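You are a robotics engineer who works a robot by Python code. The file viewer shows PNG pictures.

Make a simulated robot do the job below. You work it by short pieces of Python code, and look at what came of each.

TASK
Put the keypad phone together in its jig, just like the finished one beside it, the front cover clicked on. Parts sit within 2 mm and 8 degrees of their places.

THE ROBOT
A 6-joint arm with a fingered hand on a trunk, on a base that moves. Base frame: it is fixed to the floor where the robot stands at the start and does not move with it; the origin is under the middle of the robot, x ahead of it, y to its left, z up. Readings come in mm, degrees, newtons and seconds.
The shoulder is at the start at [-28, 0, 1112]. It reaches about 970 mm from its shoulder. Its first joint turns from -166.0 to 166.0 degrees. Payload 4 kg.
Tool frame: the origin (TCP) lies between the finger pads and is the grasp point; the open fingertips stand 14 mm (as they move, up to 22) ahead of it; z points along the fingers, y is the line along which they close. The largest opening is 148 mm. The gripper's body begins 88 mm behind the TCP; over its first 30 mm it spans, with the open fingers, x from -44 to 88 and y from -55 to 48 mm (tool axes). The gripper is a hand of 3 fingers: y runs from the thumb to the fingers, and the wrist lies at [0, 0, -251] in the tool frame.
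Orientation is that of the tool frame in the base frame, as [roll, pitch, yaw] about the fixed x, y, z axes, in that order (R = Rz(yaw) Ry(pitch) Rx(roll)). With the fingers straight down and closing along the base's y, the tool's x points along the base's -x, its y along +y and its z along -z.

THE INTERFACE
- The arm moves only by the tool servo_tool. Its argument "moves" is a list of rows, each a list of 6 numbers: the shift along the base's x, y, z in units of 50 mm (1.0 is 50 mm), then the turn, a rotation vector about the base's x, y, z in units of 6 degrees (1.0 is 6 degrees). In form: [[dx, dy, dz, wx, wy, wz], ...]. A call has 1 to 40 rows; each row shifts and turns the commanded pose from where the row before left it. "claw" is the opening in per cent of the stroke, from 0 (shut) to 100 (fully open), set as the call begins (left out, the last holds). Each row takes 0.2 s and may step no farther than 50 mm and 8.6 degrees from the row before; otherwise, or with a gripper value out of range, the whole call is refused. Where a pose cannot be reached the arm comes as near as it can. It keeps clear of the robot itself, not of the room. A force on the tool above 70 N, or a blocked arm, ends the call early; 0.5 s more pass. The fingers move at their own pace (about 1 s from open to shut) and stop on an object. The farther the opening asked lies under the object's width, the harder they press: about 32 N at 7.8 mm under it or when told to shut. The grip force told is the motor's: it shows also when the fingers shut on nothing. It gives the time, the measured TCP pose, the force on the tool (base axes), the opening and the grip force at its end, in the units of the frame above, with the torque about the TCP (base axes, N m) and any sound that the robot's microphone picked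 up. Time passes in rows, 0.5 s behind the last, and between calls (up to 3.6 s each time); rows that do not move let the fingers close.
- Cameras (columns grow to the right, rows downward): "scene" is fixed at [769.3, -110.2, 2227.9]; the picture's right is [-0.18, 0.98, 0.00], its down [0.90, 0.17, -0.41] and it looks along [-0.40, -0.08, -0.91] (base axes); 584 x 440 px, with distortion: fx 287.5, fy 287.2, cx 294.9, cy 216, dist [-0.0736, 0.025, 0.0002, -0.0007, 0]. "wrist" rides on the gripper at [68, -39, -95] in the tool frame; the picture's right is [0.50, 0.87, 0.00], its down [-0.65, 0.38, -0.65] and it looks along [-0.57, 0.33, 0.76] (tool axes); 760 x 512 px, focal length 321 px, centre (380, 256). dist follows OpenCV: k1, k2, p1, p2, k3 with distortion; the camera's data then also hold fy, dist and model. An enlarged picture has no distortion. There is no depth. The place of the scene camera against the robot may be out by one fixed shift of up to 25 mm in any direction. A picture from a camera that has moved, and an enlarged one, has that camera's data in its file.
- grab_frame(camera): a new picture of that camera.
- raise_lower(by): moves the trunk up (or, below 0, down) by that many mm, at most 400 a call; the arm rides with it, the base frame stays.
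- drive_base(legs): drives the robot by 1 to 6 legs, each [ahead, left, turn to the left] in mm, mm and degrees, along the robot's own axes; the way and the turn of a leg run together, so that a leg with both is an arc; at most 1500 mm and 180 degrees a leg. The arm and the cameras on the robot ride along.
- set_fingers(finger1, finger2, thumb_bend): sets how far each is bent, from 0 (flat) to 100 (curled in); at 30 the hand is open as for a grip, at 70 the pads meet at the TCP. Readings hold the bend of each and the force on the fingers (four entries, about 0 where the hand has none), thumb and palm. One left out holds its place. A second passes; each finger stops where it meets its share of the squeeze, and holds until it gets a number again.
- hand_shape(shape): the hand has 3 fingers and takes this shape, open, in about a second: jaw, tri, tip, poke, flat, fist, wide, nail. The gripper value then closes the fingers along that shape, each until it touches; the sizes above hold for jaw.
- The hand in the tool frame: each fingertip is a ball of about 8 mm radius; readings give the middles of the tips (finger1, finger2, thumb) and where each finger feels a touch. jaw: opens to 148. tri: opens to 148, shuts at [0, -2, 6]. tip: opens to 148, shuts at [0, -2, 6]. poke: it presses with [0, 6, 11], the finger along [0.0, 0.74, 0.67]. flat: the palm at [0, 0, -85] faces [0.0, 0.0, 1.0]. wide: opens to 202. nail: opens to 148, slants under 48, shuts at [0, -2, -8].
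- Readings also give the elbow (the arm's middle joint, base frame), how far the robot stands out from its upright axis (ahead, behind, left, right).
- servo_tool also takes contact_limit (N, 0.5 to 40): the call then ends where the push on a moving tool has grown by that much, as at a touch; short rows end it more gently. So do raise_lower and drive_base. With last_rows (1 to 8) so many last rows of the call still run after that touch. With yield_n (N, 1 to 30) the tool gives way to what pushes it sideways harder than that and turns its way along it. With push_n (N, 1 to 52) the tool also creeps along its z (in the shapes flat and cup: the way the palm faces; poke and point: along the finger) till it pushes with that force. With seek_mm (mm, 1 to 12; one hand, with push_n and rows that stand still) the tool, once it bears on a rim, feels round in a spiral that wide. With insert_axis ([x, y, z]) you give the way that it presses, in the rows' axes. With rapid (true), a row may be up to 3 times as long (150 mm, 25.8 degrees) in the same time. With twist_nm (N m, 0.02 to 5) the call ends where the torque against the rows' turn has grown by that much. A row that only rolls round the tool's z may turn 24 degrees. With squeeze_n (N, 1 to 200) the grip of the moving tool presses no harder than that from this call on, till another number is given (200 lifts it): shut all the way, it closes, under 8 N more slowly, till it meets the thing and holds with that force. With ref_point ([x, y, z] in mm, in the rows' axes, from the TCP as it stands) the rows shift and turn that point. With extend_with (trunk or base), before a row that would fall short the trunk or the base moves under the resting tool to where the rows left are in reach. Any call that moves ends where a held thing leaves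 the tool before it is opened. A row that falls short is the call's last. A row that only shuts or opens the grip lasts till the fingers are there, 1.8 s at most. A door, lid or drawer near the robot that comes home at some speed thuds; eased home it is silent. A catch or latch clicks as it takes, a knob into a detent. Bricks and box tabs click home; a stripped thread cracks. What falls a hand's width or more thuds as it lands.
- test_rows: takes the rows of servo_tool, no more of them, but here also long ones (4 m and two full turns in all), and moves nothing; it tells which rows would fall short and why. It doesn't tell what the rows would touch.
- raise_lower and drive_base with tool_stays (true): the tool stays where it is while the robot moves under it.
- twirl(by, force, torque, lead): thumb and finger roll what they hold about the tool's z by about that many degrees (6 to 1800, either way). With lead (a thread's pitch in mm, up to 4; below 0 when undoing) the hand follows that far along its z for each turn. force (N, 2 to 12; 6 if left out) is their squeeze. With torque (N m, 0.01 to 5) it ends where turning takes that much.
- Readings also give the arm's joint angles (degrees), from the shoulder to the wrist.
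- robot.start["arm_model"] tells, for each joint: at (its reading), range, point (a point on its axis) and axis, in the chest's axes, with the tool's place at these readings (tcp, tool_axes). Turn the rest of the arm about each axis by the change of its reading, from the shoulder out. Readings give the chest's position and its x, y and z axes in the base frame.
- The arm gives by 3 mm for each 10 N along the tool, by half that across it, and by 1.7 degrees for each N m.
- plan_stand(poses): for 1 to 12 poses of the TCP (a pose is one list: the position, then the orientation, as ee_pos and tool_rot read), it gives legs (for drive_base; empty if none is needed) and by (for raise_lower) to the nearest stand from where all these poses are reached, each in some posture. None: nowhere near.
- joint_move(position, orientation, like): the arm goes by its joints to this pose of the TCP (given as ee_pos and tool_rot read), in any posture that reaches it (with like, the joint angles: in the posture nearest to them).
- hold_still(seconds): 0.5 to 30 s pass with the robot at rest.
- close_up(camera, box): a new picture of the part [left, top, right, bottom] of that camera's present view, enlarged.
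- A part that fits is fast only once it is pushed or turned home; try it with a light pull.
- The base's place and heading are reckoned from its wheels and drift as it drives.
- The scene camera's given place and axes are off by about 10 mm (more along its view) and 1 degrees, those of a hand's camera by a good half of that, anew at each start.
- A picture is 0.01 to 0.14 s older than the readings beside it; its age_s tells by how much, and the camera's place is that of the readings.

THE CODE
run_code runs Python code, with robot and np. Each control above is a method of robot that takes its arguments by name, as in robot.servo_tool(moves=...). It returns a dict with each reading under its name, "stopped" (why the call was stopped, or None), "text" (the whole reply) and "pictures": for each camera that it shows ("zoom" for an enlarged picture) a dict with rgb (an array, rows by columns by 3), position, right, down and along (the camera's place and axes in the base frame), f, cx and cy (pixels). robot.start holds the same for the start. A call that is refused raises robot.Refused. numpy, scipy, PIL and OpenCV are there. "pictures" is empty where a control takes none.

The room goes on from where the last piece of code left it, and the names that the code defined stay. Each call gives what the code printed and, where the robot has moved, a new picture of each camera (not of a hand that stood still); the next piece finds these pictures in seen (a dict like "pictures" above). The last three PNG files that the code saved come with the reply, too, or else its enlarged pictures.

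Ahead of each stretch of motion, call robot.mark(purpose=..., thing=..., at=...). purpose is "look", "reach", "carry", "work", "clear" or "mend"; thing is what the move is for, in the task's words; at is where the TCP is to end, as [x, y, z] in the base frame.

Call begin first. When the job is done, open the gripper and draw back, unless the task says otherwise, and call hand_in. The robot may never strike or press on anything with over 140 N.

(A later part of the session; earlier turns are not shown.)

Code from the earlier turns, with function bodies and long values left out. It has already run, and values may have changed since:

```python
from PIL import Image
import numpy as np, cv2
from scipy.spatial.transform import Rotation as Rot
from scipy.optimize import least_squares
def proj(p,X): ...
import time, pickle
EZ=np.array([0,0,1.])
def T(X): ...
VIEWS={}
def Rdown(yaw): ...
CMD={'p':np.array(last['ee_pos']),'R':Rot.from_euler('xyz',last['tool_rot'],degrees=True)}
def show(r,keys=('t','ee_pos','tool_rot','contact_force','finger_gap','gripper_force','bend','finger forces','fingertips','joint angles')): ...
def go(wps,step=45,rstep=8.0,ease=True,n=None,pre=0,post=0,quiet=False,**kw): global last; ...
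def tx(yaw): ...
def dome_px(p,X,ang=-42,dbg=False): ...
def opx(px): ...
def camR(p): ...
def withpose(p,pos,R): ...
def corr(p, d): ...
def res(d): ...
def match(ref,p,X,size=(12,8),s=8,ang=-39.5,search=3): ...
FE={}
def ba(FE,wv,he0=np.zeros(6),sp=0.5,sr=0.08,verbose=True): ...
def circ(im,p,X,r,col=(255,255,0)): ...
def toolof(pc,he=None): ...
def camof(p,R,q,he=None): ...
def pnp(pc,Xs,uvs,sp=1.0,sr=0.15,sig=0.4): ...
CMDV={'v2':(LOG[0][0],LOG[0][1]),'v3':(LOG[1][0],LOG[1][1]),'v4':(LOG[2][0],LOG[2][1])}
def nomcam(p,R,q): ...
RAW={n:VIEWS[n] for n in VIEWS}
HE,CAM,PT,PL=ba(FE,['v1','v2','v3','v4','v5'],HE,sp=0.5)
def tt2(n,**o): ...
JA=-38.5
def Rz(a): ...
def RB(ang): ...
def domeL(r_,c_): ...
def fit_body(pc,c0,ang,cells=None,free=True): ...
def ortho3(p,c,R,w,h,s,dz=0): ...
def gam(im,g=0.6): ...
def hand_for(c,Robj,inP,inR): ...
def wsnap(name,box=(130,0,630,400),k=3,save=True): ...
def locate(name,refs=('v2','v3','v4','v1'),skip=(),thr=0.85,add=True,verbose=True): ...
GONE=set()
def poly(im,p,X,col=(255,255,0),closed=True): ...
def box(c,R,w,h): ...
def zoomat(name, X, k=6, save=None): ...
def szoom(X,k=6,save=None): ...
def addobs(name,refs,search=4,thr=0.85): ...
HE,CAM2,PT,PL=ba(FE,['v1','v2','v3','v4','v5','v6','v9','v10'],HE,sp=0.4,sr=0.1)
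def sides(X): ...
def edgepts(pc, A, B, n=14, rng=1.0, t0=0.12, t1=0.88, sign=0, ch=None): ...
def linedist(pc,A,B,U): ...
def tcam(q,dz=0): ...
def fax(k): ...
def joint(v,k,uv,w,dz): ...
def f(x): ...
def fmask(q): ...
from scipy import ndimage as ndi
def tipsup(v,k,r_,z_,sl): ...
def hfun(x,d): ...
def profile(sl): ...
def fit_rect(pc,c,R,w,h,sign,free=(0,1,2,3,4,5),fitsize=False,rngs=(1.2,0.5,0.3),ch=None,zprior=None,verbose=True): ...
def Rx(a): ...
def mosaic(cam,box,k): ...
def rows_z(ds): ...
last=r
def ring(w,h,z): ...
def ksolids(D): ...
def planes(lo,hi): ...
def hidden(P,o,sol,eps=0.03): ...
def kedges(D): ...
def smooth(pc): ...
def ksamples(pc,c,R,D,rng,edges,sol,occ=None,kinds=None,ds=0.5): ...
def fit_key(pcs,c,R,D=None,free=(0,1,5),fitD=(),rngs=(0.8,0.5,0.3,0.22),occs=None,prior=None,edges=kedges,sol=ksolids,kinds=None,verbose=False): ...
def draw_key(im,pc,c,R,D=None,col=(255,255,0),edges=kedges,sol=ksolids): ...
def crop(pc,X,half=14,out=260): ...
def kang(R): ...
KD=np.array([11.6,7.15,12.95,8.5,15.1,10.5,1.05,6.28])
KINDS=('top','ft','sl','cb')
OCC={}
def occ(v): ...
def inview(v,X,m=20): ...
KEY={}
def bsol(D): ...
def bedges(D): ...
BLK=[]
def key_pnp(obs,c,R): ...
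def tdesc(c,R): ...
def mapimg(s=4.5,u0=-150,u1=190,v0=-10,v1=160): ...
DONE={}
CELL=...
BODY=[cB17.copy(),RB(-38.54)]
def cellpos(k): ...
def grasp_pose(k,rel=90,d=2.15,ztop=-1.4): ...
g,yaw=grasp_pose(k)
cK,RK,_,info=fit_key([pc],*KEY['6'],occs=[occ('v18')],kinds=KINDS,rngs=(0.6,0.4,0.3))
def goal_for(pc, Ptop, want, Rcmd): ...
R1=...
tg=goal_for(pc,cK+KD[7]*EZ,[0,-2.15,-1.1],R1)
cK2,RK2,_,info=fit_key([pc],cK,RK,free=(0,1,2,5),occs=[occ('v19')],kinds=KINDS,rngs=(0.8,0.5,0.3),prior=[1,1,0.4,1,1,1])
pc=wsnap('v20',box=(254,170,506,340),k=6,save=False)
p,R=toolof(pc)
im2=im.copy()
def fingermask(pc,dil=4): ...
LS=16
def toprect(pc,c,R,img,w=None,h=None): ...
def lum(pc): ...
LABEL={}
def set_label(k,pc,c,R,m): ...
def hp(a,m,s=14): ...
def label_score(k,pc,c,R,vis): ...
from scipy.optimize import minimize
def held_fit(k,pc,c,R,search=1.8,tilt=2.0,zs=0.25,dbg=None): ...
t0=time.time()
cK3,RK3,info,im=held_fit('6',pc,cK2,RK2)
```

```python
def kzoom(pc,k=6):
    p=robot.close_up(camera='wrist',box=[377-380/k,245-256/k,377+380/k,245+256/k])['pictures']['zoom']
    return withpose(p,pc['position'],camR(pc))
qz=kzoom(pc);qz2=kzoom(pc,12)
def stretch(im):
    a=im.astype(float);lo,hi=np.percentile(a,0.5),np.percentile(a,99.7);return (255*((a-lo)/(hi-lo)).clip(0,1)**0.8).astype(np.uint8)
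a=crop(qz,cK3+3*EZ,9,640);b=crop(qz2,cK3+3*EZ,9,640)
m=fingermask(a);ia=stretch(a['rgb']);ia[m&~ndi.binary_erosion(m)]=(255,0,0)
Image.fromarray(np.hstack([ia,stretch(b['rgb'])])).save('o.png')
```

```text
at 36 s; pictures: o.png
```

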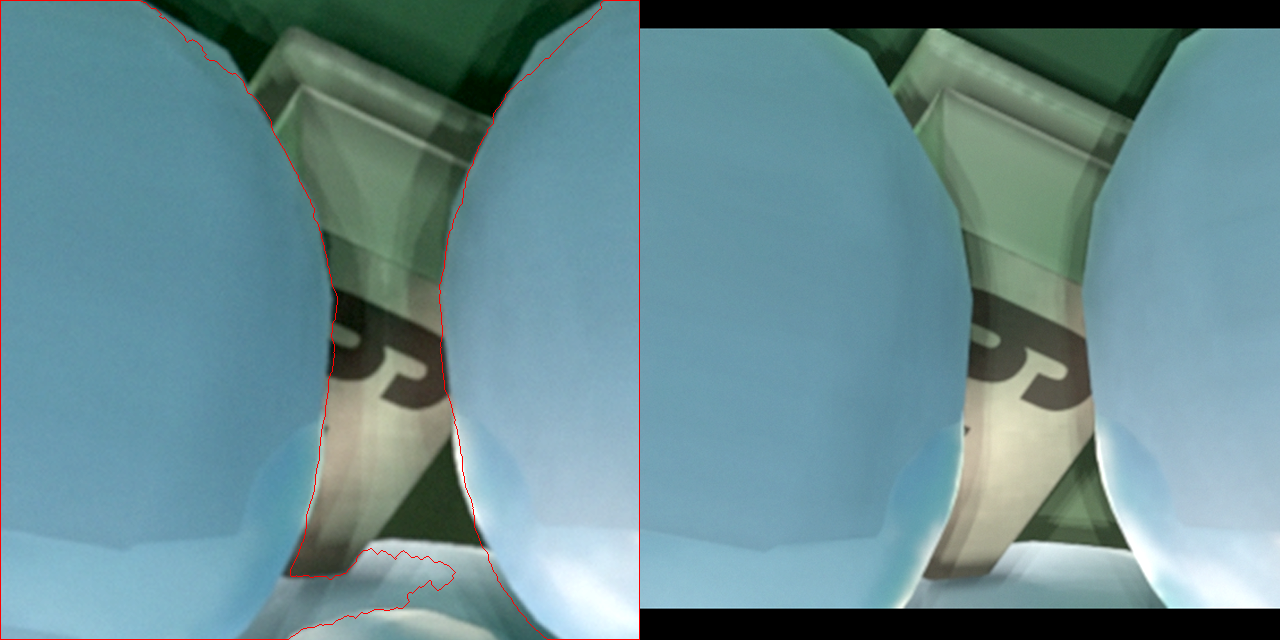

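```python
def grads(a): return cv2.Sobel(a,cv2.CV_32F,1,0,ksize=3),cv2.Sobel(a,cv2.CV_32F,0,1,ksize=3)
def lum(pc):
    if pc.get('_l') is None:
        sc=pc['f']/120
        pc['_l']=np.log(cv2.GaussianBlur(pc['rgb'].astype(np.float32).mean(2),(0,0),max(0.8,0.075*sc))+6)
    return pc['_l']
def set_label(k,pc,c,R,m):
    t=toprect(pc,c,R,lum(pc));LABEL[k]=(t,cv2.erode((toprect(pc,c,R,(~m).astype(np.float32))>0.99).astype(np.uint8),np.ones((3,3)),borderValue=0)>0,grads(t))
def label_score(k,pc,c,R,vis):
    t,tm,(tx_,ty_)=LABEL[k];a=toprect(pc,c,R,lum(pc));w=toprect(pc,c,R,vis)*tm
    if w.sum()<500: return -1
    ax,ay=grads(a)
    return float((w*(ax*tx_+ay*ty_)).sum()/np.sqrt((w*(ax*ax+ay*ay)).sum()*((w*(tx_*tx_+ty_*ty_)).sum()+5)))
def smooth(pc):
    if pc.get('_g') is None: pc['_g']=cv2.GaussianBlur(np.sqrt(pc['rgb'].astype(np.float32)*255),(0,0),max(0.9,0.055*pc['f']/120))*max(1,pc['f']/1600)
    return pc['_g']
def held_fit(k,pc,c,R,search=1.8,tilt=2.0,zs=0.25,kinds=('top','fb','sl','cb'),m=None):
    sc=pc['f']/120
    m=fingermask(pc,dil=int(0.3*sc)) if m is None else m
    vis=cv2.GaussianBlur((~ndi.binary_dilation(m,iterations=3)).astype(np.float32),(0,0),2);best=[]
    def pose(x): return c+R[:,0]*x[0]+R[:,1]*x[1],R@Rz(x[2])
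    for dx in np.arange(-search,search+.01,0.2):
        for dy in np.arange(-search,search+.01,0.2): best.append((label_score(k,pc,*pose([dx,dy,0]),vis),dx,dy))
    best.sort(reverse=True);res=[]
    for b in best[:3]:
        s=minimize(lambda x:-label_score(k,pc,*pose([x[0],x[1],x[2]*10]),vis),[b[1],b[2],0],method='Nelder-Mead',options=dict(xatol=0.005,fatol=1e-4,initial_simplex=np.array([b[1],b[2],0])+np.r_[np.zeros((1,3)),np.eye(3)*0.15]))
        res.append((s.fun,s.x))
    f0,x=min(res,key=lambda t:t[0]);c1,R1=pose([x[0],x[1],x[2]*10])
    t,tm,(gx,gy)=LABEL[k];wgt=(gx**2+gy**2)*toprect(pc,c1,R1,vis)*tm;yy,xx=np.mgrid[:t.shape[0],:t.shape[1]]
    La=np.array([((wgt*xx).sum()/wgt.sum()+0.5-t.shape[1]/2)/LS,-((wgt*yy).sum()/wgt.sum()+0.5-t.shape[0]/2)/LS,KD[7]]);ua=proj(pc,c1+R1@La);da=proj(pc,c1+R1@(La+[0,2,0]))-ua
    cc,RR=c1,R1;sg=0.06*sc
    for rng in (0.45,0.3,0.2):
        ss=ksamples(pc,cc,RR,KD,rng,kedges,ksolids,ndi.binary_dilation(m,iterations=4),kinds,ds=0.25);E=kedges(KD)
        def un(x):
            R_=Rot.from_rotvec(np.radians(x[3:])).as_matrix()@RR;return cc+RR@[0,0,4]+x[:3]-R_@[0,0,4],R_
        def f(x):
            c_,R_=un(x);r=[0.7*w*linedist(pc,c_+R_@E[ei][0],c_+R_@E[ei][1],U)/sg for ei,U,w,_ in ss]
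            u=proj(pc,c_+R_@La);d=proj(pc,c_+R_@(La+[0,2,0]))-u
            for _ in range(12): r.append((u-ua)/sg)
            r.append([np.degrees((d[0]*da[1]-d[1]*da[0])/(da@da))/1.5])
            rv=np.degrees(Rot.from_matrix(R.T@R_).as_rotvec())
            r.append(np.repeat([R[:,2]@(c_+R_@[0,0,4]-c-R@[0,0,4])/zs/4,rv[0]/tilt/4,rv[1]/tilt/4],16))
            return np.concatenate(r)
        s=least_squares(f,np.zeros(6),loss='cauchy');cc,RR=un(s.x)
    info=f"ncc {-f0:.2f} label shift {x[:2]} {x[2]*10:.1f}; edges {[(E[e[0]][2],len(e[1])) for e in ss]} inl {np.mean(np.abs(s.fun)<1.5):.2f}; change {R.T@(cc-c)} {np.degrees(Rot.from_matrix(R.T@RR).as_rotvec())}"
    q=crop(pc,cc+3*RR[:,2],9.5,480);im=stretch(q['rgb']);im2=im.copy();draw_key(im2,q,cc,RR)
    return cc,RR,info,np.hstack([im,im2])
for v in ('v19','v20'): CAM[v].pop('_l',None);CAM[v].pop('_g',None)
set_label('6',CAM['v19'],cK2,RK2,fingermask(CAM['v19']))
qz=kzoom(pc,10)
cK3,RK3,info,im=held_fit('6',qz,cK2,RK2);print(info);print('in tool',R.T@(cK3+KD[7]*RK3[:,2]-p))
Image.fromarray(im).save('o.png')
```

```text
ncc 0.92 label shift [ 0.2  -1.01] -0.5; edges [('fb', 9), ('sl', 13), ('cb', 4), ('top', 17), ('top', 13), ('fb', 26), ('cb', 21)] inl 1.00; change [ 0.99 -0.76 -0.72] [-0.27 -1.79 -0.82]
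in tool [-0.27 -1.96 -1.08]
at 36 s; pictures: o.png
```

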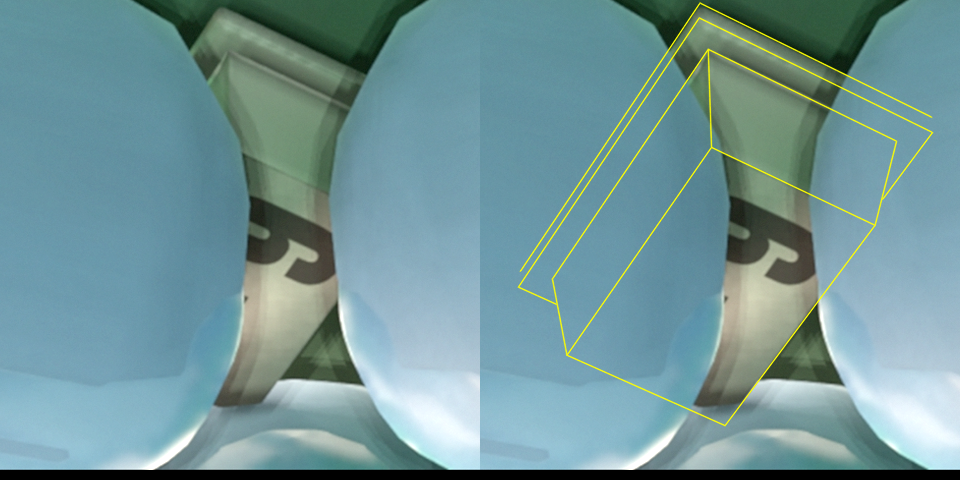

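```python
BD=np.array([10.5,7.2,8.0])
GONE|={'k6'}
def bigmask(pc):
    # fingers with their joints: blue parts closed over the gaps, widened
    sc=pc['f']/321;m=fingermask(pc,dil=1).astype(np.uint8)
    small=cv2.resize(m,None,fx=1/sc,fy=1/sc,interpolation=cv2.INTER_AREA)
    small=cv2.dilate(small,cv2.getStructuringElement(cv2.MORPH_ELLIPSE,(9,9)))
    return cv2.resize(small,m.shape[::-1],interpolation=cv2.INTER_NEAREST)>0
def locate2(name,held=None,refs=None,verbose=True,pc0=None,sp=0.7,sr=0.12):
    pc0=corr(VIEWS[name],HE) if pc0 is None else pc0;m=bigmask(pc0);H_,W_=m.shape;Xs=[];us=[];nm=[]
    def vis(X,mg=15):
        if (X-pc0['position'])@pc0['along']<30: return False
        u=proj(pc0,X);return mg<u[0]<W_-mg and mg<u[1]<H_-mg and not m[int(u[1]),int(u[0])]
    for n in FE:
        if n in GONE or not vis(PT[n]): continue
        if n[0]=='d':
            d=dome_px(pc0,PT[n],JA)
            if d: Xs.append(PT[n]);us.append(d[0]);nm.append(n)
            continue
        rf=sorted([v for v in FE[n]['obs'] if v in CAM and v!=name and v!='s0'],key=lambda v:np.linalg.norm(CAM[v]['position']-PT[n])/CAM[v]['f'])[:2]
        best=None
        for v in rf:
            mm=match(CAM[v],pc0,PT[n],{'k':(9,6),'f':(10,6),'c':(10,6)}.get(n[0],(4,4)),search=2.5)
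            if mm and mm[1]>0.88 and (best is None or mm[1]>best[1]): best=mm
        if best: Xs.append(PT[n]);us.append(best[0]);nm.append(n)
    objs=[(c,R,KD,kedges,ksolids,('top','sl','cb')) for k,(c,R) in KEY.items() if k!=held and k not in DONE and vis(c+5*EZ)]+[(c,R,BD,bedges,bsol,('top','sl')) for c,R in BLK[:13] if vis(c+6*EZ)]
    Xs=np.array(Xs).reshape(-1,3);us=np.array(us).reshape(-1,2);d=np.zeros(6);sig=0.13*pc0['f']/321
    wt=np.array([1.0 if n[0] in 'kfcd' else 0.7 for n in nm])[:,None]
    smooth(pc0)
    for rng in (None,0.5,0.3):
        ED=[]
        if rng:
            pc=corr(pc0,d)
            for c,R,D,ed,so,kinds in objs:
                E=ed(D)
                for ei,U,w,sc in ksamples(pc,c,R,D,rng,ed,so,m,kinds,ds=1.0): ED.append((c+R@E[ei][0],c+R@E[ei][1],U,w*0.5/np.sqrt(len(U))/max(sig,0.06*sc)))
        def f(x):
            q=corr(pc0,x);r=[((proj(q,Xs)-us)*wt/sig).ravel()] if len(Xs) else []
            r+=[w*linedist(q,A,B,U) for A,B,U,w in ED]
            return np.concatenate(r+[x[:3]/sp,x[3:]/sr])
        s=least_squares(f,d,loss='soft_l1');d=s.x
    pc=corr(pc0,d);CAM[name]=pc
    if verbose: print(name,nm,len(objs),'objs; px err',np.round(np.median(np.abs(proj(pc,Xs)-us)),2) if len(Xs) else None,'tool-cmd',T(toolof(pc)[0])-T(CMDV[name][0]),'rot',d[3:])
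    return pc
# domes now lie in the jig
for r_ in range(6):
    for c_ in range(3): PT[f'd{r_}{c_}']=BODY[0]+BODY[1]@domeL(r_,c_)
t0=time.time()
wsnap('v20w',box=(100,60,660,460),k=3,save=False);pc=locate2('v20w',held='6');print(time.time()-t0)
p,R=toolof(pc);qz=withpose({a:b for a,b in qz.items()},pc['position'],camR(pc))
for zs in (0.03,3):
    cK3,RK3,info,im=held_fit('6',qz,*KEY['6'],zs=zs);print(info);print('in tool',R.T@(cK3+KD[7]*RK3[:,2]-p),T(cK3))
```

```text
v20w ['k#', 'k8', 'k0', 'k7', 'k4'] 12 objs; px err 0.27 tool-cmd [ 0.91  0.24 -0.08] rot [ 0.1   0.31 -0.  ]
12.485697031021118
ncc 0.92 label shift [ 0.68 -0.46] -0.5; edges [('fb', 9), ('sl', 13), ('cb', 4), ('top', 17), ('top', 13), ('fb', 26), ('cb', 21)] inl 1.00; change [ 0.96 -0.46 -0.01] [-0.17 -1.71 -0.76]
in tool [-0.16 -2.02 -1.24] [-119.89   18.01  850.64]
ncc 0.92 label shift [ 0.68 -0.46] -0.5; edges [('fb', 9), ('sl', 13), ('cb', 4), ('top', 18), ('top', 13), ('fb', 26), ('cb', 21)] inl 1.00; change [ 1.5  -0.08 -1.02] [-0.21 -0.71 -0.12]
in tool [-0.82 -1.62 -0.24] [-119.27   18.23  849.62]
at 36 s; pictures: 257_zoom.png, 258_zoom.png, 259_zoom.png
```

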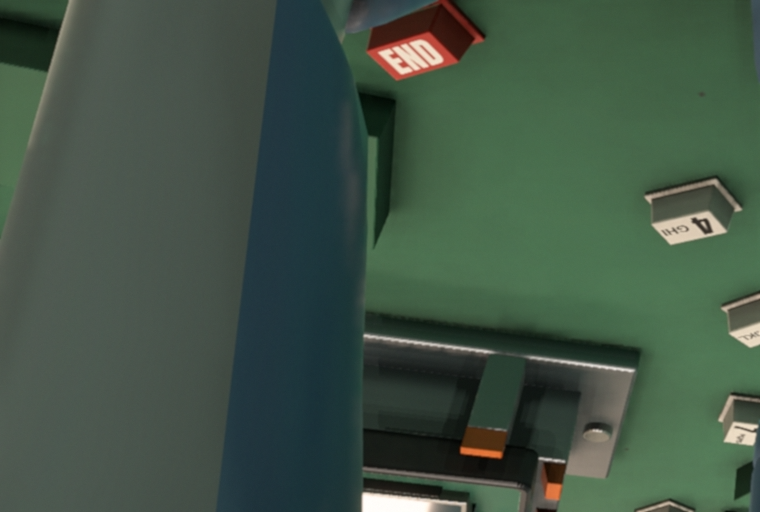

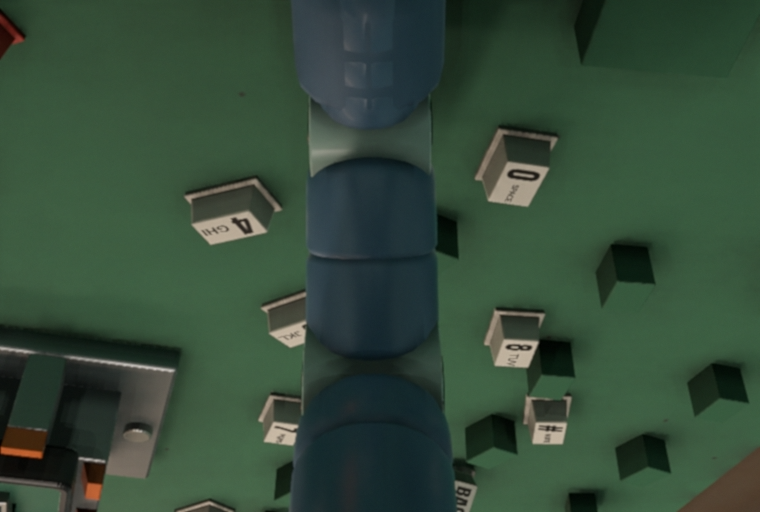

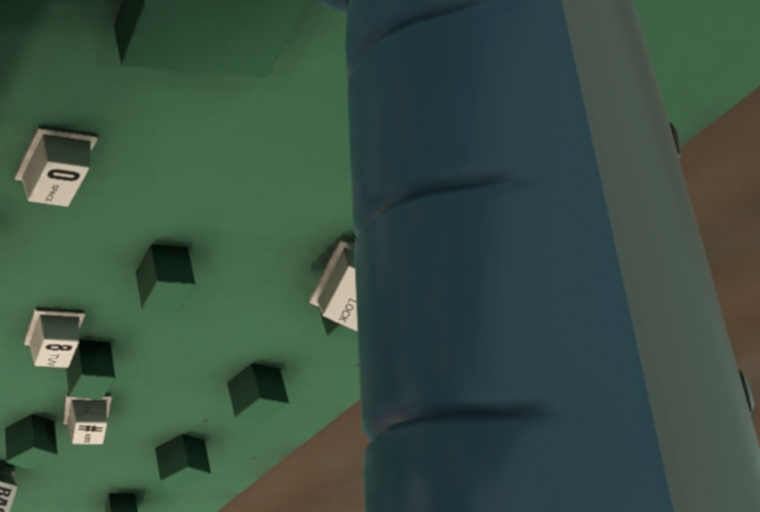

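```python
ZFB=0.0
def kedges(D):
    (cb,ct),(fb,ft)=ksolids(D);E=[];fb=fb+[0,0,ZFB]
    for i in range(4):
        j=(i+1)%4
        E+=[(ct[i],ct[j],'top'),(ft[i],ft[j],'ft'),(fb[i],fb[j],'fb'),(cb[i],ct[i],'sl'),(cb[i],cb[j],'cb')]
    return E
for ZFB in (0.25,0.45):
    cK3,RK3,info,im=held_fit('6',qz,*KEY['6'],zs=0.03);print(ZFB,info[-75:],R.T@(cK3+KD[7]*RK3[:,2]-p))
ZFB=0.35
cK3,RK3,info,im=held_fit('6',qz,*KEY['6'],zs=0.03,tilt=0.5);print(info[-75:],R.T@(cK3+KD[7]*RK3[:,2]-p))
inP=R.T@(cK3-p);inR=R.T@RK3;HELD0=tcam(qz)
print(inP)
k='6'
pT,RT=hand_for(cellpos(k),BODY[1],inP,inR);print(T(pT),RT.as_euler('xyz',degrees=True))
robot.mark(purpose='carry',thing='key 6',at=list(pT))
p0=CMD['p'].copy();d=pT-p0;d[2]=0
r=go([(p0+8*EZ,CMD['R']),(np.r_[(p0+0.12*d)[:2],885],CMD['R']),(np.r_[(p0+0.45*d)[:2],900],RT),(pT+15*EZ-0.08*d,RT),(pT+7*EZ,RT)],step=25)
wsnap('v21',box=(60,0,660,420),k=3,save=False);pc=locate2('v21',held=k)
qz=kzoom(pc,10);p,R=toolof(pc)
cK4,RK4,info,im=held_fit(k,qz,p+R@inP,R@inR,search=0.8,zs=0.03,tilt=1.0);print(info)
print('in body',BODY[1].T@(cK4-cellpos(k)),kang(RK4)-kang(BODY[1]))
Image.fromarray(im).save('o.png')
```

```text
0.25 , 25), ('cb', 21)] inl 1.00; change [ 0.77 -0.49 -0.  ] [-0.38 -0.54 -0.46] [-0.1  -2.03 -1.25]
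0.45 , 25), ('cb', 21)] inl 1.00; change [ 0.62 -0.49  0.  ] [-0.28  0.39 -0.15] [-0.05 -2.04 -1.25]
, 25), ('cb', 21)] inl 1.00; change [ 0.69 -0.48  0.  ] [-0.19 -0.01 -0.22] [-0.08 -2.04 -1.25]
[-0.1  -1.86  5.03]
[ 75.91 -94.3  883.37] [-178.34   -0.22   52.08]
stopped: None | T [ 74.76 -95.57 890.  ] | t: 38.1 | ee_pos: [617.7, -76.9, 890.0] | tool_rot: [-178.3, -0.5, 52.1] | contact_force: [0.0, 0.6, -0.5] | finger_gap: 6.1 | gripper_force: 3.3 | bend: [73.0, 73.0, 62.0] | finger forces: [2.7, 2.8, 0.0, 0.0, 2.8, 0.0] | fingertips: [[10.2, 5.9, -8.0], [-9.9, 5.6, -7.6], [0.1, -10.3, -8.1]] | joint angles: [32.8, 18.9, 0.0, 127.3, 10.5, 28.9, -3.7]
  >> touch: [[6.2, 1.9, 0.1], [-5.6, 2.3, -0.3], [-0.4, -5.9, -1.0]]
  cmd-meas [ 0.25 -1.69  0.37]
v21 ['t9', 't10', 't11', 'f02', 'f11', 'f12', 'f21', 'd30', 'd50', 's1', 's3'] 7 objs; px err 0.22 tool-cmd [-0.11 -0.61 -1.05] rot [0.1  0.1  0.02]
ncc 0.91 label shift [-0.04 -0.12] -1.6; edges [('fb', 7), ('sl', 10), ('cb', 3), ('top', 14), ('top', 12), ('fb', 24), ('cb', 20)] inl 0.99; change [0.03 0.07 0.01] [ 1.13 -0.57 -0.38]
in body [-0.1  -0.54  5.95] -0.3331695711518776
at 38 s; pictures: scene, wrist, o.png
```

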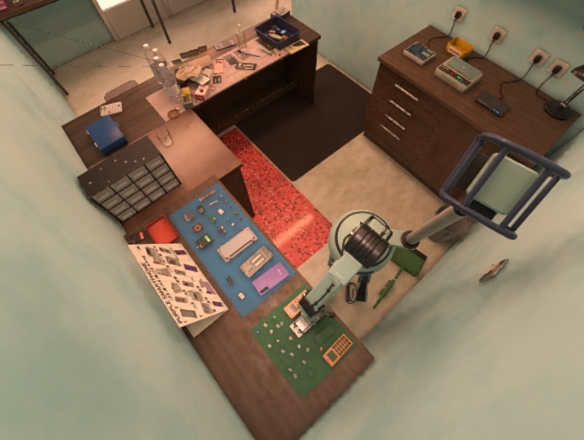

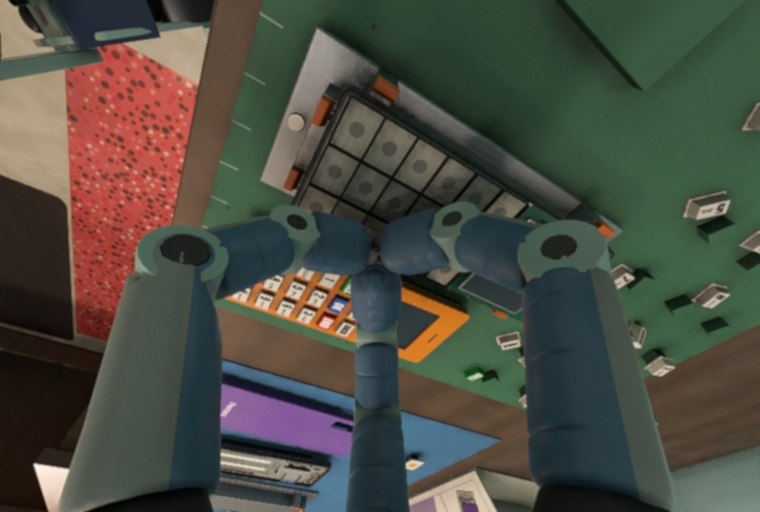

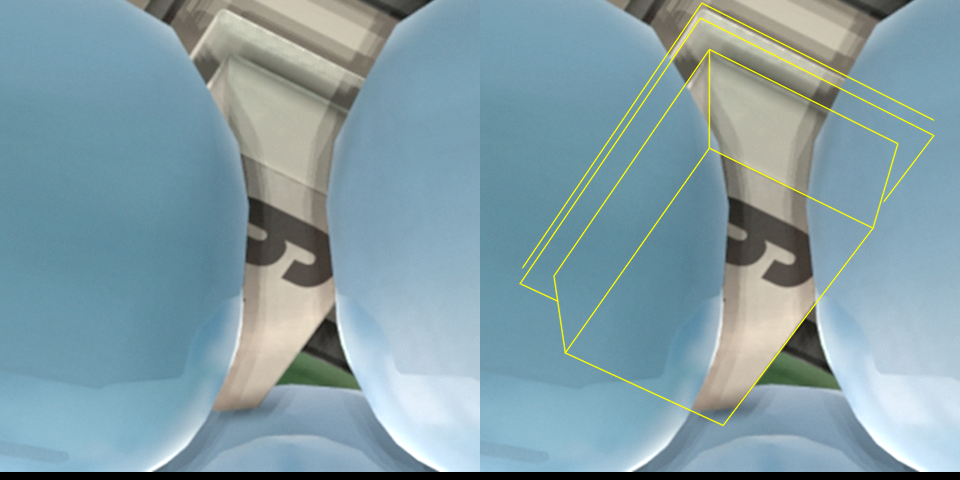

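```python
def dome_px(p,X,ang=-42,dbg=False,m=None):
    X=np.array(X,float);R=RB(ang);g=lum(p);th=np.radians(np.arange(0,360,7.5));rs=np.arange(1.7,3.61,0.05);dirs=np.stack([np.cos(th),np.sin(th)],1)
    for it in range(3):
        P=X+(rs[None,:,None]*dirs[:,None,:])@R[:,:2].T;u=proj(p,P).astype(np.float32)
        if u.min()<2 or u[...,0].max()>g.shape[1]-3 or u[...,1].max()>g.shape[0]-3: return None
        v=cv2.remap(g,u[...,0],u[...,1],cv2.INTER_LINEAR);dv=ndi.gaussian_filter1d(v,1.5,axis=1,order=1)
        i=dv[:,1:-1].argmax(1)+1;a=np.arange(len(th));st=dv[a,i];off=0.5*(dv[a,i-1]-dv[a,i+1])/np.minimum(dv[a,i-1]-2*st+dv[a,i+1],-1e-9)
        rr=rs[i]+0.05*np.clip(off,-1,1);ok=st>0.008
        if m is not None: ok&=~m[u[:,-1,1].astype(int),u[:,-1,0].astype(int)]&~m[u[:,0,1].astype(int),u[:,0,0].astype(int)]
        if ok.sum()<22: return None
        pts=rr[ok,None]*dirs[ok]
        s=least_squares(lambda x:np.linalg.norm(pts-x,axis=1)-2.62,[0,0],loss='cauchy',f_scale=0.06 if it else 0.15);X=X+R[:,:2]@s.x
    n=(np.abs(s.fun)<0.1).sum()
    if n<24: return None
    return proj(p,X),n
pc=locate2('v21',held=k)
cb_,Rb_=fit_body(pc,BODY[0],JA);print(BODY[1].T@(cb_+Rb_@domeL(*CELL[k])-cellpos(k)))
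p,R=toolof(pc);qz=withpose(qz,pc['position'],camR(pc))
cK4,RK4,info,im=held_fit(k,qz,p+R@inP,R@inR,search=0.8,zs=0.03,tilt=0.6);print(info)
print('in body',BODY[1].T@(cK4-cellpos(k)),kang(RK4)-kang(BODY[1]))
def bodyview(pc,dz=0,s=11,g=0.5):
    im=gam(ortho3(pc,BODY[0]+BODY[1]@[0,-25,0],BODY[1],62,84,s,dz),g)
    for r_ in range(6):
        for c_ in range(3):
            L=domeL(r_,c_);x,y=31*s+L[0]*s,42*s-(L[1]+25)*s
            if dz==0: cv2.circle(im,(int(x*16),int(y*16)),int(2.62*s*16),(255,255,0),1,cv2.LINE_AA,4)
            w,h=(16,11.5) if dz==0 else KD[:2]
            cv2.rectangle(im,(int((x-w/2*s)*16),int((y-h/2*s)*16)),(int((x+w/2*s)*16),int((y+h/2*s)*16)),(0,255,255),1,cv2.LINE_AA,4)
    return im
Image.fromarray(bodyview(pc)).save('o.png')
```

```text
v21 ['t9', 't10', 't11', 'd00', 'f02', 'd10', 'f11', 'f12', 'd20', 'f21', 'd30', 'd31', 'd40', 'd41', 'd50', 'd51', 'd52', 's1', 's3'] 7 objs; px err 0.09 tool-cmd [-0.1  -0.63 -1.06] rot [0.1  0.11 0.02]
body 11 rms 0.03351295444409518 [ 58.56 -65.4  878.35] tilt [-0.13  0.  ] ang -38.52450602688807
[ 0.04  0.04 -0.05]
ncc 0.91 label shift [-0.04 -0.12] -1.6; edges [('fb', 7), ('sl', 9), ('cb', 3), ('top', 14), ('top', 12), ('fb', 24), ('cb', 20)] inl 0.99; change [0.01 0.04 0.  ] [ 0.86 -0.43 -0.45]
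in body [-0.12 -0.59  5.94] -0.4012239235596482
at 38 s; pictures: o.png
```

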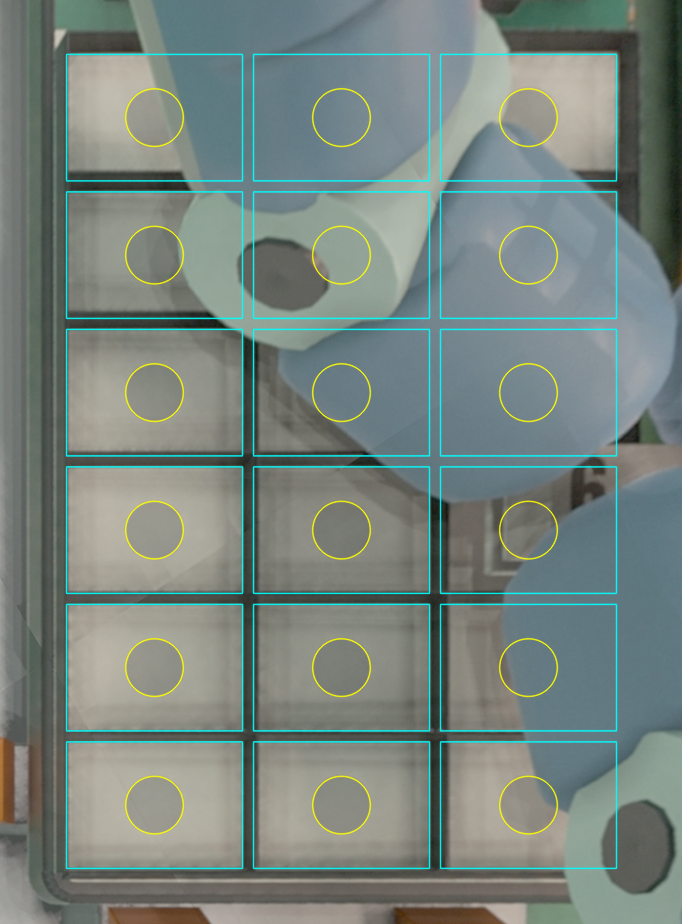

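```python
def wide(name,held=None,box=(130,40,630,400),k=3):
    wsnap(name,box=box,k=k,save=False);return locate2(name,held=held)
def look_held(name,k,search=0.8):
    pc=wide(name,k);p,R=toolof(pc);qz=kzoom(pc,10)
    c_,R_,info,im=held_fit(k,qz,p+R@inP,R@inR,search=search,zs=0.03,tilt=0.8);print(info[:44],info[info.index('inl'):])
    off=BODY[1].T@(c_-cellpos(k));print('key in cell',off,'yaw',round(kang(R_)-kang(BODY[1]),2),'tilt',np.degrees((BODY[1].T@R_)[:2,2]))
    return pc,c_,R_,off,im
sh=cellpos(k)-cK4;sh[2]=0
p0=CMD['p'].copy();tg=p0+sh-5.5*EZ
r=go([(p0+sh-2.5*EZ,CMD['R']),(tg,CMD['R'])],n=2,ease=False)
pc,cK5,RK5,off,im=look_held('v22',k);Image.fromarray(im).save('o.png')
```

```text
stopped: None | T [ 75.37 -95.2  883.9 ] | t: 38.8 | ee_pos: [617.6, -77.6, 883.9] | tool_rot: [-178.2, -0.3, 52.1] | contact_force: [-0.8, -0.1, 0.2] | finger_gap: 6.1 | gripper_force: 3.2 | bend: [73.0, 73.0, 62.0] | finger forces: [3.0, 2.7, 0.0, 0.0, 3.0, 0.0] | fingertips: [[10.2, 5.9, -8.0], [-9.9, 5.6, -7.6], [0.1, -10.3, -8.1]] | joint angles: [32.7, 19.8, 0.0, 127.1, 10.5, 28.2, -3.7]
  >> touch: [[5.7, 1.6, 0.3], [-5.9, 1.9, -0.1], [-0.2, -6.6, -1.1]]
  cmd-meas [ 0.74 -1.44  0.97]
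v22 ['t10', 't11', 'f02', 'd10', 'f11', 'f12', 'f20', 'd20', 'f21', 'f30', 'd30', 'd31', 'd40', 'd41', 'd50', 'd51', 's3'] 5 objs; px err 0.19 tool-cmd [ 0.24 -0.77 -1.36] rot [-0.04 -0.04 -0.12]
ncc 0.92 label shift [ 0.   -0.03] -1.2; edg inl 1.00; change [0.01 0.08 0.01] [ 0.62 -0.24 -0.36]
key in cell [ 0.36 -0.11  0.15] yaw -0.29 tilt [-0.32 -0.55]
at 39 s; pictures: scene, wrist, o.png
```

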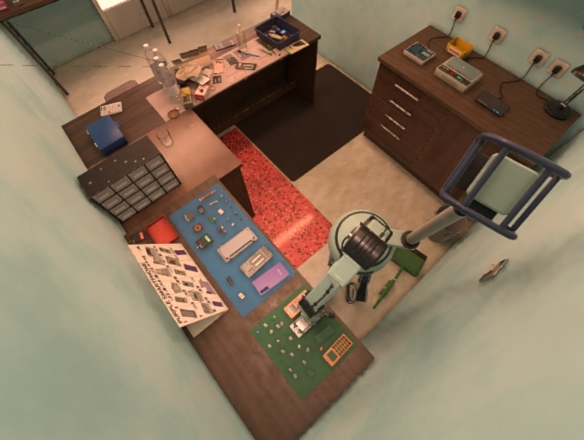

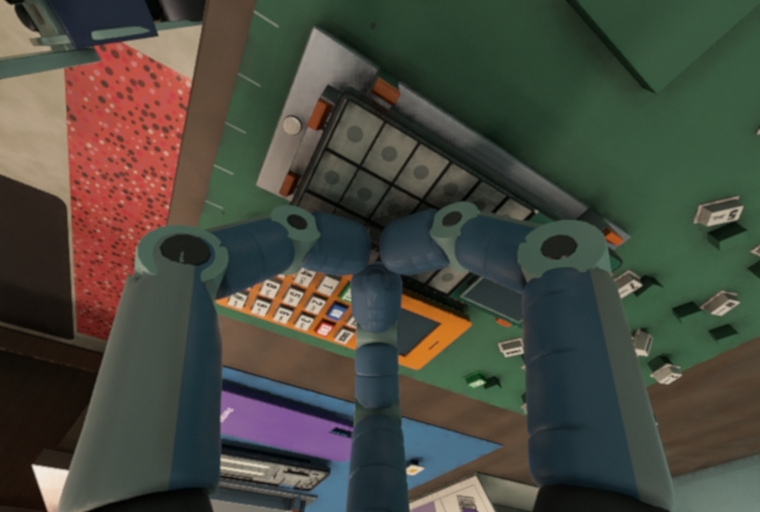

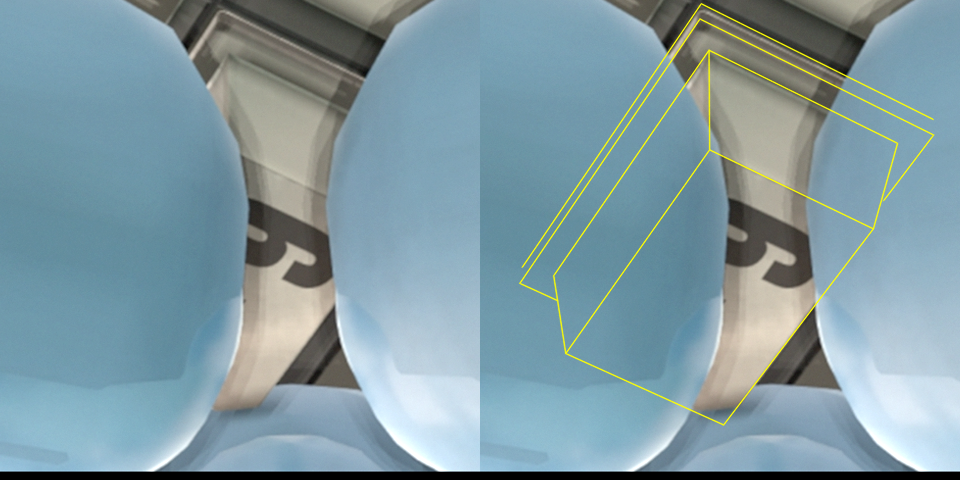

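```python
def release(k,up=12,claw=10):
    global last
    robot.mark(purpose='clear',thing=f'key {k}',at=list(CMD['p']+up*EZ))
    ds=[0,up*0.3,up*0.7]
    r=robot.servo_tool(moves=rows_z(ds),claw=claw);last=r;CMD['p']=CMD['p']+up*EZ;show(r,('t','ee_pos','contact_force','finger_gap','fingertips'))
def check_seat(name,k):
    pc=wide(name,k);q=zoomat(name,cellpos(k)+3*EZ,k=8);m=fingermask(q,dil=8)
    vis=cv2.GaussianBlur((~m).astype(np.float32),(0,0),2)
    c_,R_,info,im=held_fit(k,q,cellpos(k),BODY[1],search=1.8,zs=1.0,tilt=6);print(info)
    off=BODY[1].T@(c_-cellpos(k));print('SEAT',k,off,'yaw',round(kang(R_)-kang(BODY[1]),2),'tilt',np.degrees((BODY[1].T@R_)[:2,2]))
    DONE[k]=(c_,R_);return im
release(k)
im=check_seat('v23',k);Image.fromarray(im).save('o.png')
```

```text
stopped: None | T [ 75.05 -94.82 895.7 ] | t: 40.4 | ee_pos: [618.1, -77.6, 895.7] | contact_force: [0.7, -0.1, 0.9] | finger_gap: 14.1 | fingertips: [[13.3, 8.5, -8.4], [-14.0, 8.6, -8.2], [0.2, -15.1, -7.7]]
v23 ['t10', 't11', 'f02', 'f10', 'd10', 'f11', 'f12', 'd20', 'f21', 'd21', 'd30', 'd31', 'd40', 'd41', 'd42', 'd50', 'd51', 'd52', 's3'] 5 objs; px err 0.15 tool-cmd [-0.02 -0.65 -1.01] rot [-0.05 -0.   -0.06]
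ncc 0.99 label shift [ 0.36 -0.28] -0.1; edges [('top', 31), ('fb', 44), ('sl', 21), ('cb', 42), ('top', 19), ('top', 46), ('top', 28), ('fb', 42), ('sl', 19), ('cb', 34)] inl 0.98; change [ 0.34  0.04 -0.08] [3.15 0.62 1.29]
SEAT 6 [ 0.34  0.04 -0.08] yaw 1.27 tilt [ 0.66 -3.14]
at 40 s; pictures: scene, wrist, o.png
```

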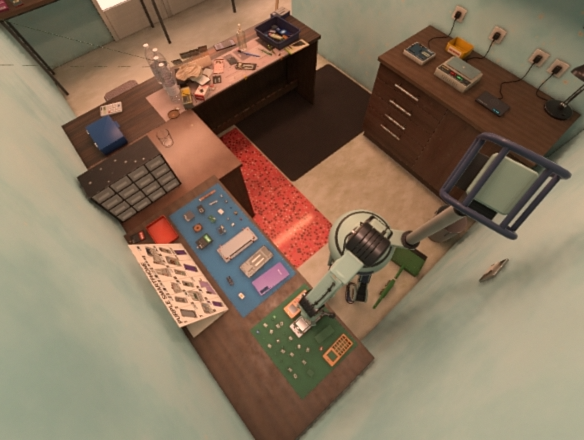

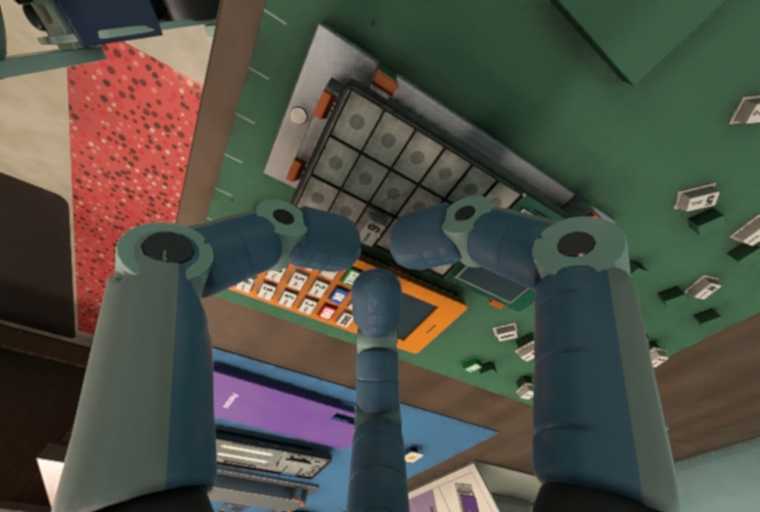

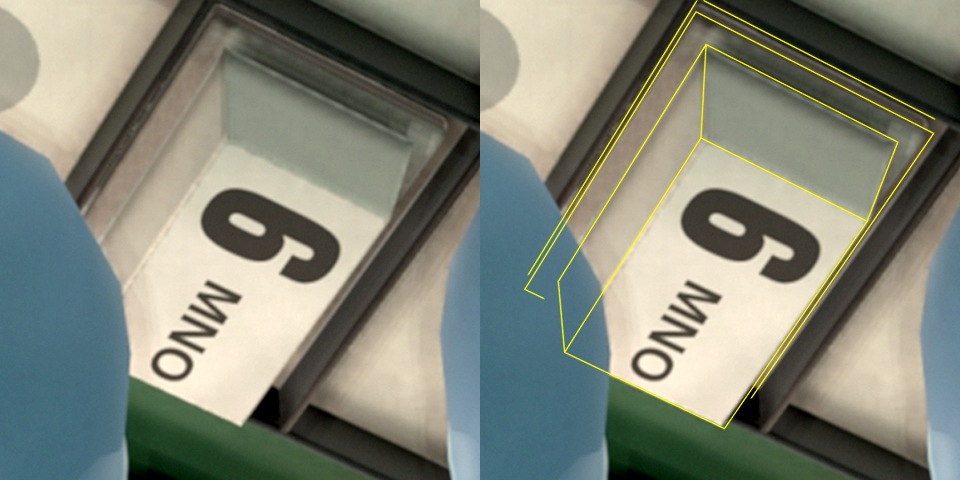

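```python
def check_seat(name,k,pc=None):
    pc=wide(name,k) if pc is None else pc
    q=zoomat(name,cellpos(k)+3*EZ,k=8)
    c_,R_,info,im=held_fit(k,q,cellpos(k),BODY[1],search=1.8,zs=1.0,tilt=6,kinds=('top','sl','cb'));print(info[:44])
    off=BODY[1].T@(c_-cellpos(k));print('SEAT',k,off,'yaw',round(kang(R_)-kang(BODY[1]),2),'tilt',np.degrees((BODY[1].T@R_)[:2,2]))
    DONE[k]=(c_,R_);return im
_=check_seat('v23',k,CAM['v23'])
VN=[30]
def vname(): VN[0]+=1;return f'v{VN[0]}'
def prune():
    keep={'s0','v1','v2','v3','v4','v5','v6','v9','v10'}|{v for f_ in FE.values() for v in f_['obs']}|{f'v{i}' for i in range(VN[0]-3,VN[0]+1)}
    for D_ in (VIEWS,RAW,CAM,OCC):
        for v in list(D_):
            if v not in keep: D_.pop(v)
def wrap(a,c=60): return (a-c+180)%360+c-180
def approach(k,rel=90,d=2.1,ztop=-1.2,up=8,claw=10,Rg=None,via=None):
    global GR
    c,R=KEY[k];yaw=wrap(kang(R)+rel);Rg=Rdown(yaw) if Rg is None else Rg
    want=np.array([0,-d,ztop]);g=c+KD[7]*R[:,2]-Rg.as_matrix()@want;GR=dict(k=k,want=want,R=Rg)
    robot.mark(purpose='reach',thing=f'key {k}',at=list(g))
    p0=CMD['p'].copy();pre=g+up*EZ
    if via is None:
        dd=pre-p0;L=np.linalg.norm(dd[:2]);f_=max(0.5,1-38/L);m1=p0+0.3*dd;m1[2]=max(p0[2],897);m2=p0+f_*dd;m2[2]=max(893,pre[2]+10)
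        sl=lambda a:Rot.from_rotvec(a*(Rg*CMD['R'].inv()).as_rotvec())*CMD['R']
        m3=p0+(0.65+0.35*f_)*dd;m3[2]=pre[2]+0.45*(m2[2]-pre[2])
        via=[(m1,sl(0.35)),(m2,sl(0.85)),(m3,Rg)]
    r=go(via+[(pre,Rg)],step=32,claw=claw,quiet=True);show(r,('t','ee_pos','tool_rot','contact_force','finger_gap','joint angles'))
    return sight(k)
def sight(k,free=(0,1,5)):
    GONE.add('k'+k);n=vname();prune()
    pc=wide(n,k,box=(100,60,660,460));p,R=toolof(pc);q=zoomat(n,KEY[k][0]+3*EZ,k=9);m=fingermask(q,dil=8)
    c_,R_,_,info=fit_key([q],*KEY[k],free=free,occs=[m],kinds=('top','sl','cb'),rngs=(0.7,0.4,0.25))
    print('key moved in map',T(c_)-T(KEY[k][0]),round(kang(R_)-kang(KEY[k][1]),2),'inl',round(info['inl'],2),'top in tool',R.T@(c_+KD[7]*R_[:,2]-p))
    KEY[k]=(c_,R_);set_label(k,q,c_,R_,m);GR['pc']=pc
    qq=crop(q,c_+3*EZ,11,480);im=stretch(qq['rgb']);draw_key(im,qq,c_,R_);return im
def grasp(k,sq=3,bias=(0,0,0.3)):
    global inP,inR
    c,R=KEY[k];tg=goal_for(GR['pc'],c+KD[7]*R[:,2],GR['want'],GR['R'])+np.array(bias)
    r=go([(tg+0.45*(CMD['p']-tg)[2]*EZ,GR['R']),(tg,GR['R'])],n=2,ease=False,quiet=True);show(r,('t','contact_force','finger forces'))
    if r['stopped'] or max(r['finger forces'])>0.6: print('TOUCH before closing');return None
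    r=go([(CMD['p'],CMD['R'])],n=1,claw=0,squeeze_n=sq,quiet=True);show(r,('t','contact_force','finger_gap','finger forces','fingertips'))
    return in_hand(k)
def in_hand(k,tilt=0.7):
    global inP,inR
    n=vname();pc=wide(n,k,box=(100,60,660,460));p,R=toolof(pc);qz=kzoom(pc,10)
    c_,R_,info,im=held_fit(k,qz,*KEY[k],zs=0.03,tilt=tilt);print(info)
    inP=R.T@(c_-p);inR=R.T@R_;print('top in tool',R.T@(c_+KD[7]*R_[:,2]-p),'yaw in tool',round(np.degrees(np.arctan2(inR[1,0],inR[0,0])),1))
    return im
k='3';im=approach(k);Image.fromarray(im).save('o.png')
```

```text
ncc 0.99 label shift [ 0.36 -0.28] -0.1; edg
SEAT 6 [ 0.62  0.08 -0.42] yaw 0.82 tilt [ 0.25 -2.58]
stopped: None | T [121.66  58.04 871.7 ] | t: 42.3 | ee_pos: [706.4, -210.8, 871.7] | tool_rot: [-179.8, -0.3, 44.0] | contact_force: [-0.3, -0.2, 0.2] | finger_gap: 14.1 | joint angles: [39.7, 35.9, 0.0, 97.9, 8.6, 40.3, 0.4]
v31 ['s5'] 8 objs; px err 0.42 tool-cmd [ 1.32 -0.81 -0.31] rot [-0.22 -0.03 -0.17]
key moved in map [ 0.25 -0.08  0.  ] -0.43 inl 0.93 top in tool [ 1.19 -1.5   6.49]
at 42 s; pictures: scene, wrist, o.png
```

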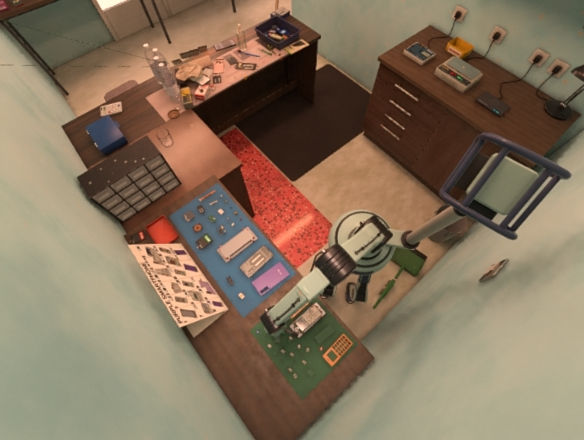

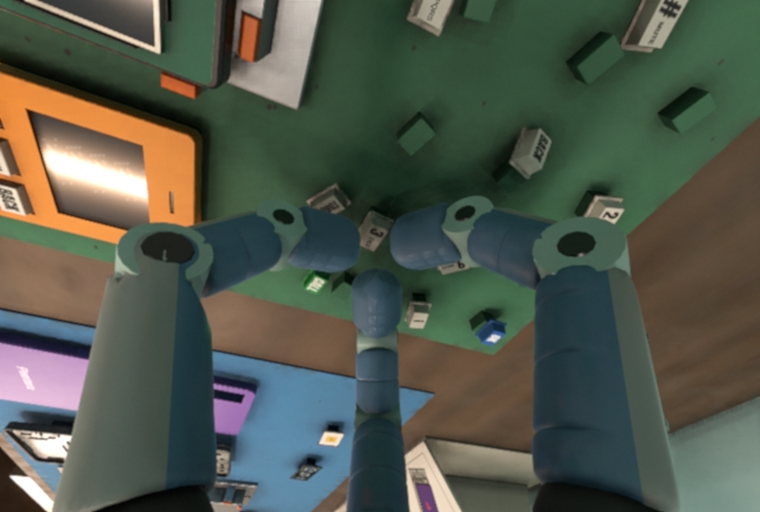

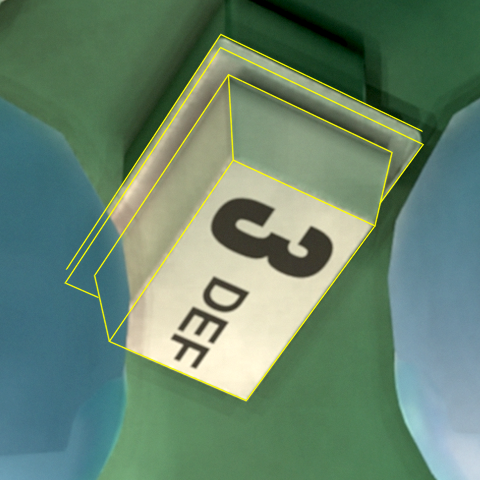

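```python
im=grasp(k)
if im is not None: Image.fromarray(im).save('o.png')
```

```text
stopped: None | T [119.57  59.17 863.5 ] | t: 42.9 | contact_force: [0.4, -0.2, -0.6] | finger forces: [0.0, 0.0, 0.0, 0.1, 0.0, 0.1]
stopped: None | T [119.68  58.87 863.9 ] | t: 44.0 | contact_force: [0.8, -0.5, 0.2] | finger_gap: 5.2 | finger forces: [3.1, 3.5, 0.0, 0.0, 3.0, 0.0] | fingertips: [[9.7, 6.4, -8.4], [-10.3, 6.4, -7.0], [-0.1, -10.5, -8.5]]
  >> touch: [[6.3, 1.9, -0.1], [-6.3, 1.7, 0.5], [-0.8, -5.9, -1.4]]
v32 ['s5'] 10 objs; px err 0.56 tool-cmd [ 0.9  -0.27  0.1 ] rot [ 0.07 -0.03 -0.26]
ncc 0.95 label shift [0.05 0.93] 0.1; edges [('fb', 8), ('sl', 13), ('cb', 4), ('top', 20), ('top', 13), ('fb', 25), ('cb', 21)] inl 1.00; change [-0.06  0.83  0.01] [-0.56  0.5   0.06]
top in tool [-0.48 -1.71 -0.49] yaw in tool -179.4
at 44 s; pictures: scene, wrist, o.png
```

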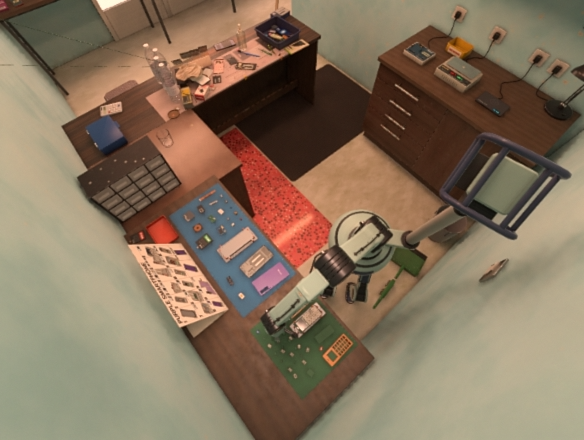

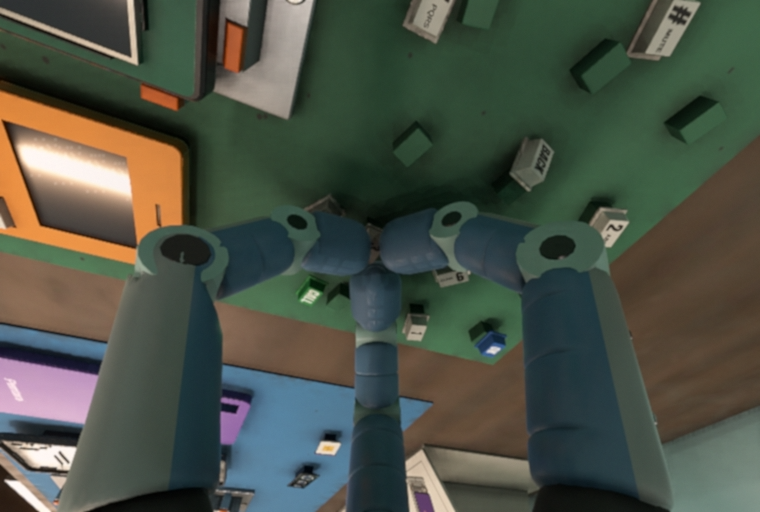

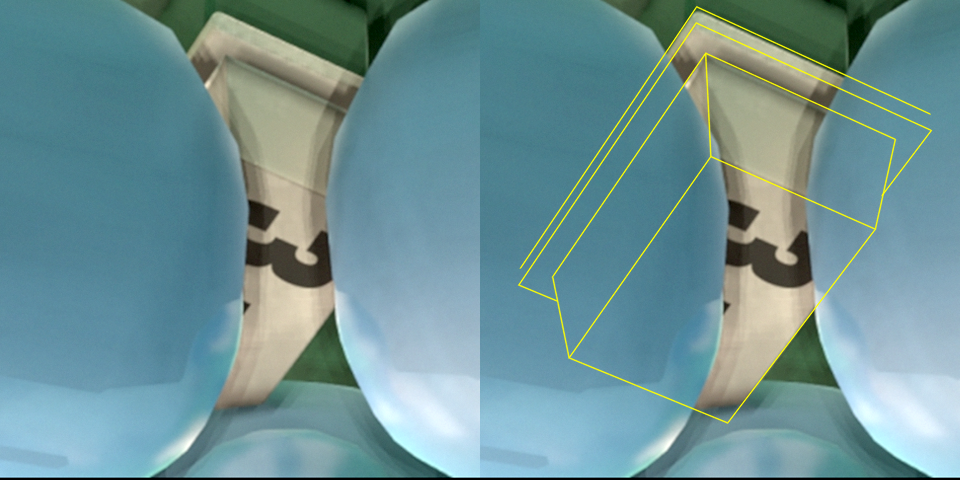

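```python
qz3=tcam(kzoom(CAM['v32'],10))
def noses(q):
    # innermost points of the two near fingertips and the far fingertip's edge, in px of the 10x picture
    im=cv2.GaussianBlur(q['rgb'].astype(np.float32),(0,0),1.2);b=(im[...,2]-im[...,0])/(im.mean(2)+5)
    L=[];Rr=[]
    for y in range(215,275,3):
        row=b[y];d=np.gradient(row);i=300+np.argmin(d[300:380]);j=380+np.argmax(d[380:460]);L.append(i);Rr.append(j)
    return np.mean(L),np.mean(Rr)
print(noses(HELD0),noses(qz3),HELD0['f'],HELD0['cx'],qz3['cx'])
a,b=stretch(HELD0['rgb']),stretch(qz3['rgb'])
Image.fromarray(np.stack([a.mean(2),b.mean(2),b.mean(2)],-1).astype(np.uint8)).resize((1520,1024),Image.BICUBIC).save('o.png')
```

```text
(np.float64(322.5), np.float64(403.7)) (np.float64(323.15), np.float64(402.2)) 3210.3 410.0 410.0
at 44 s; pictures: o.png
```

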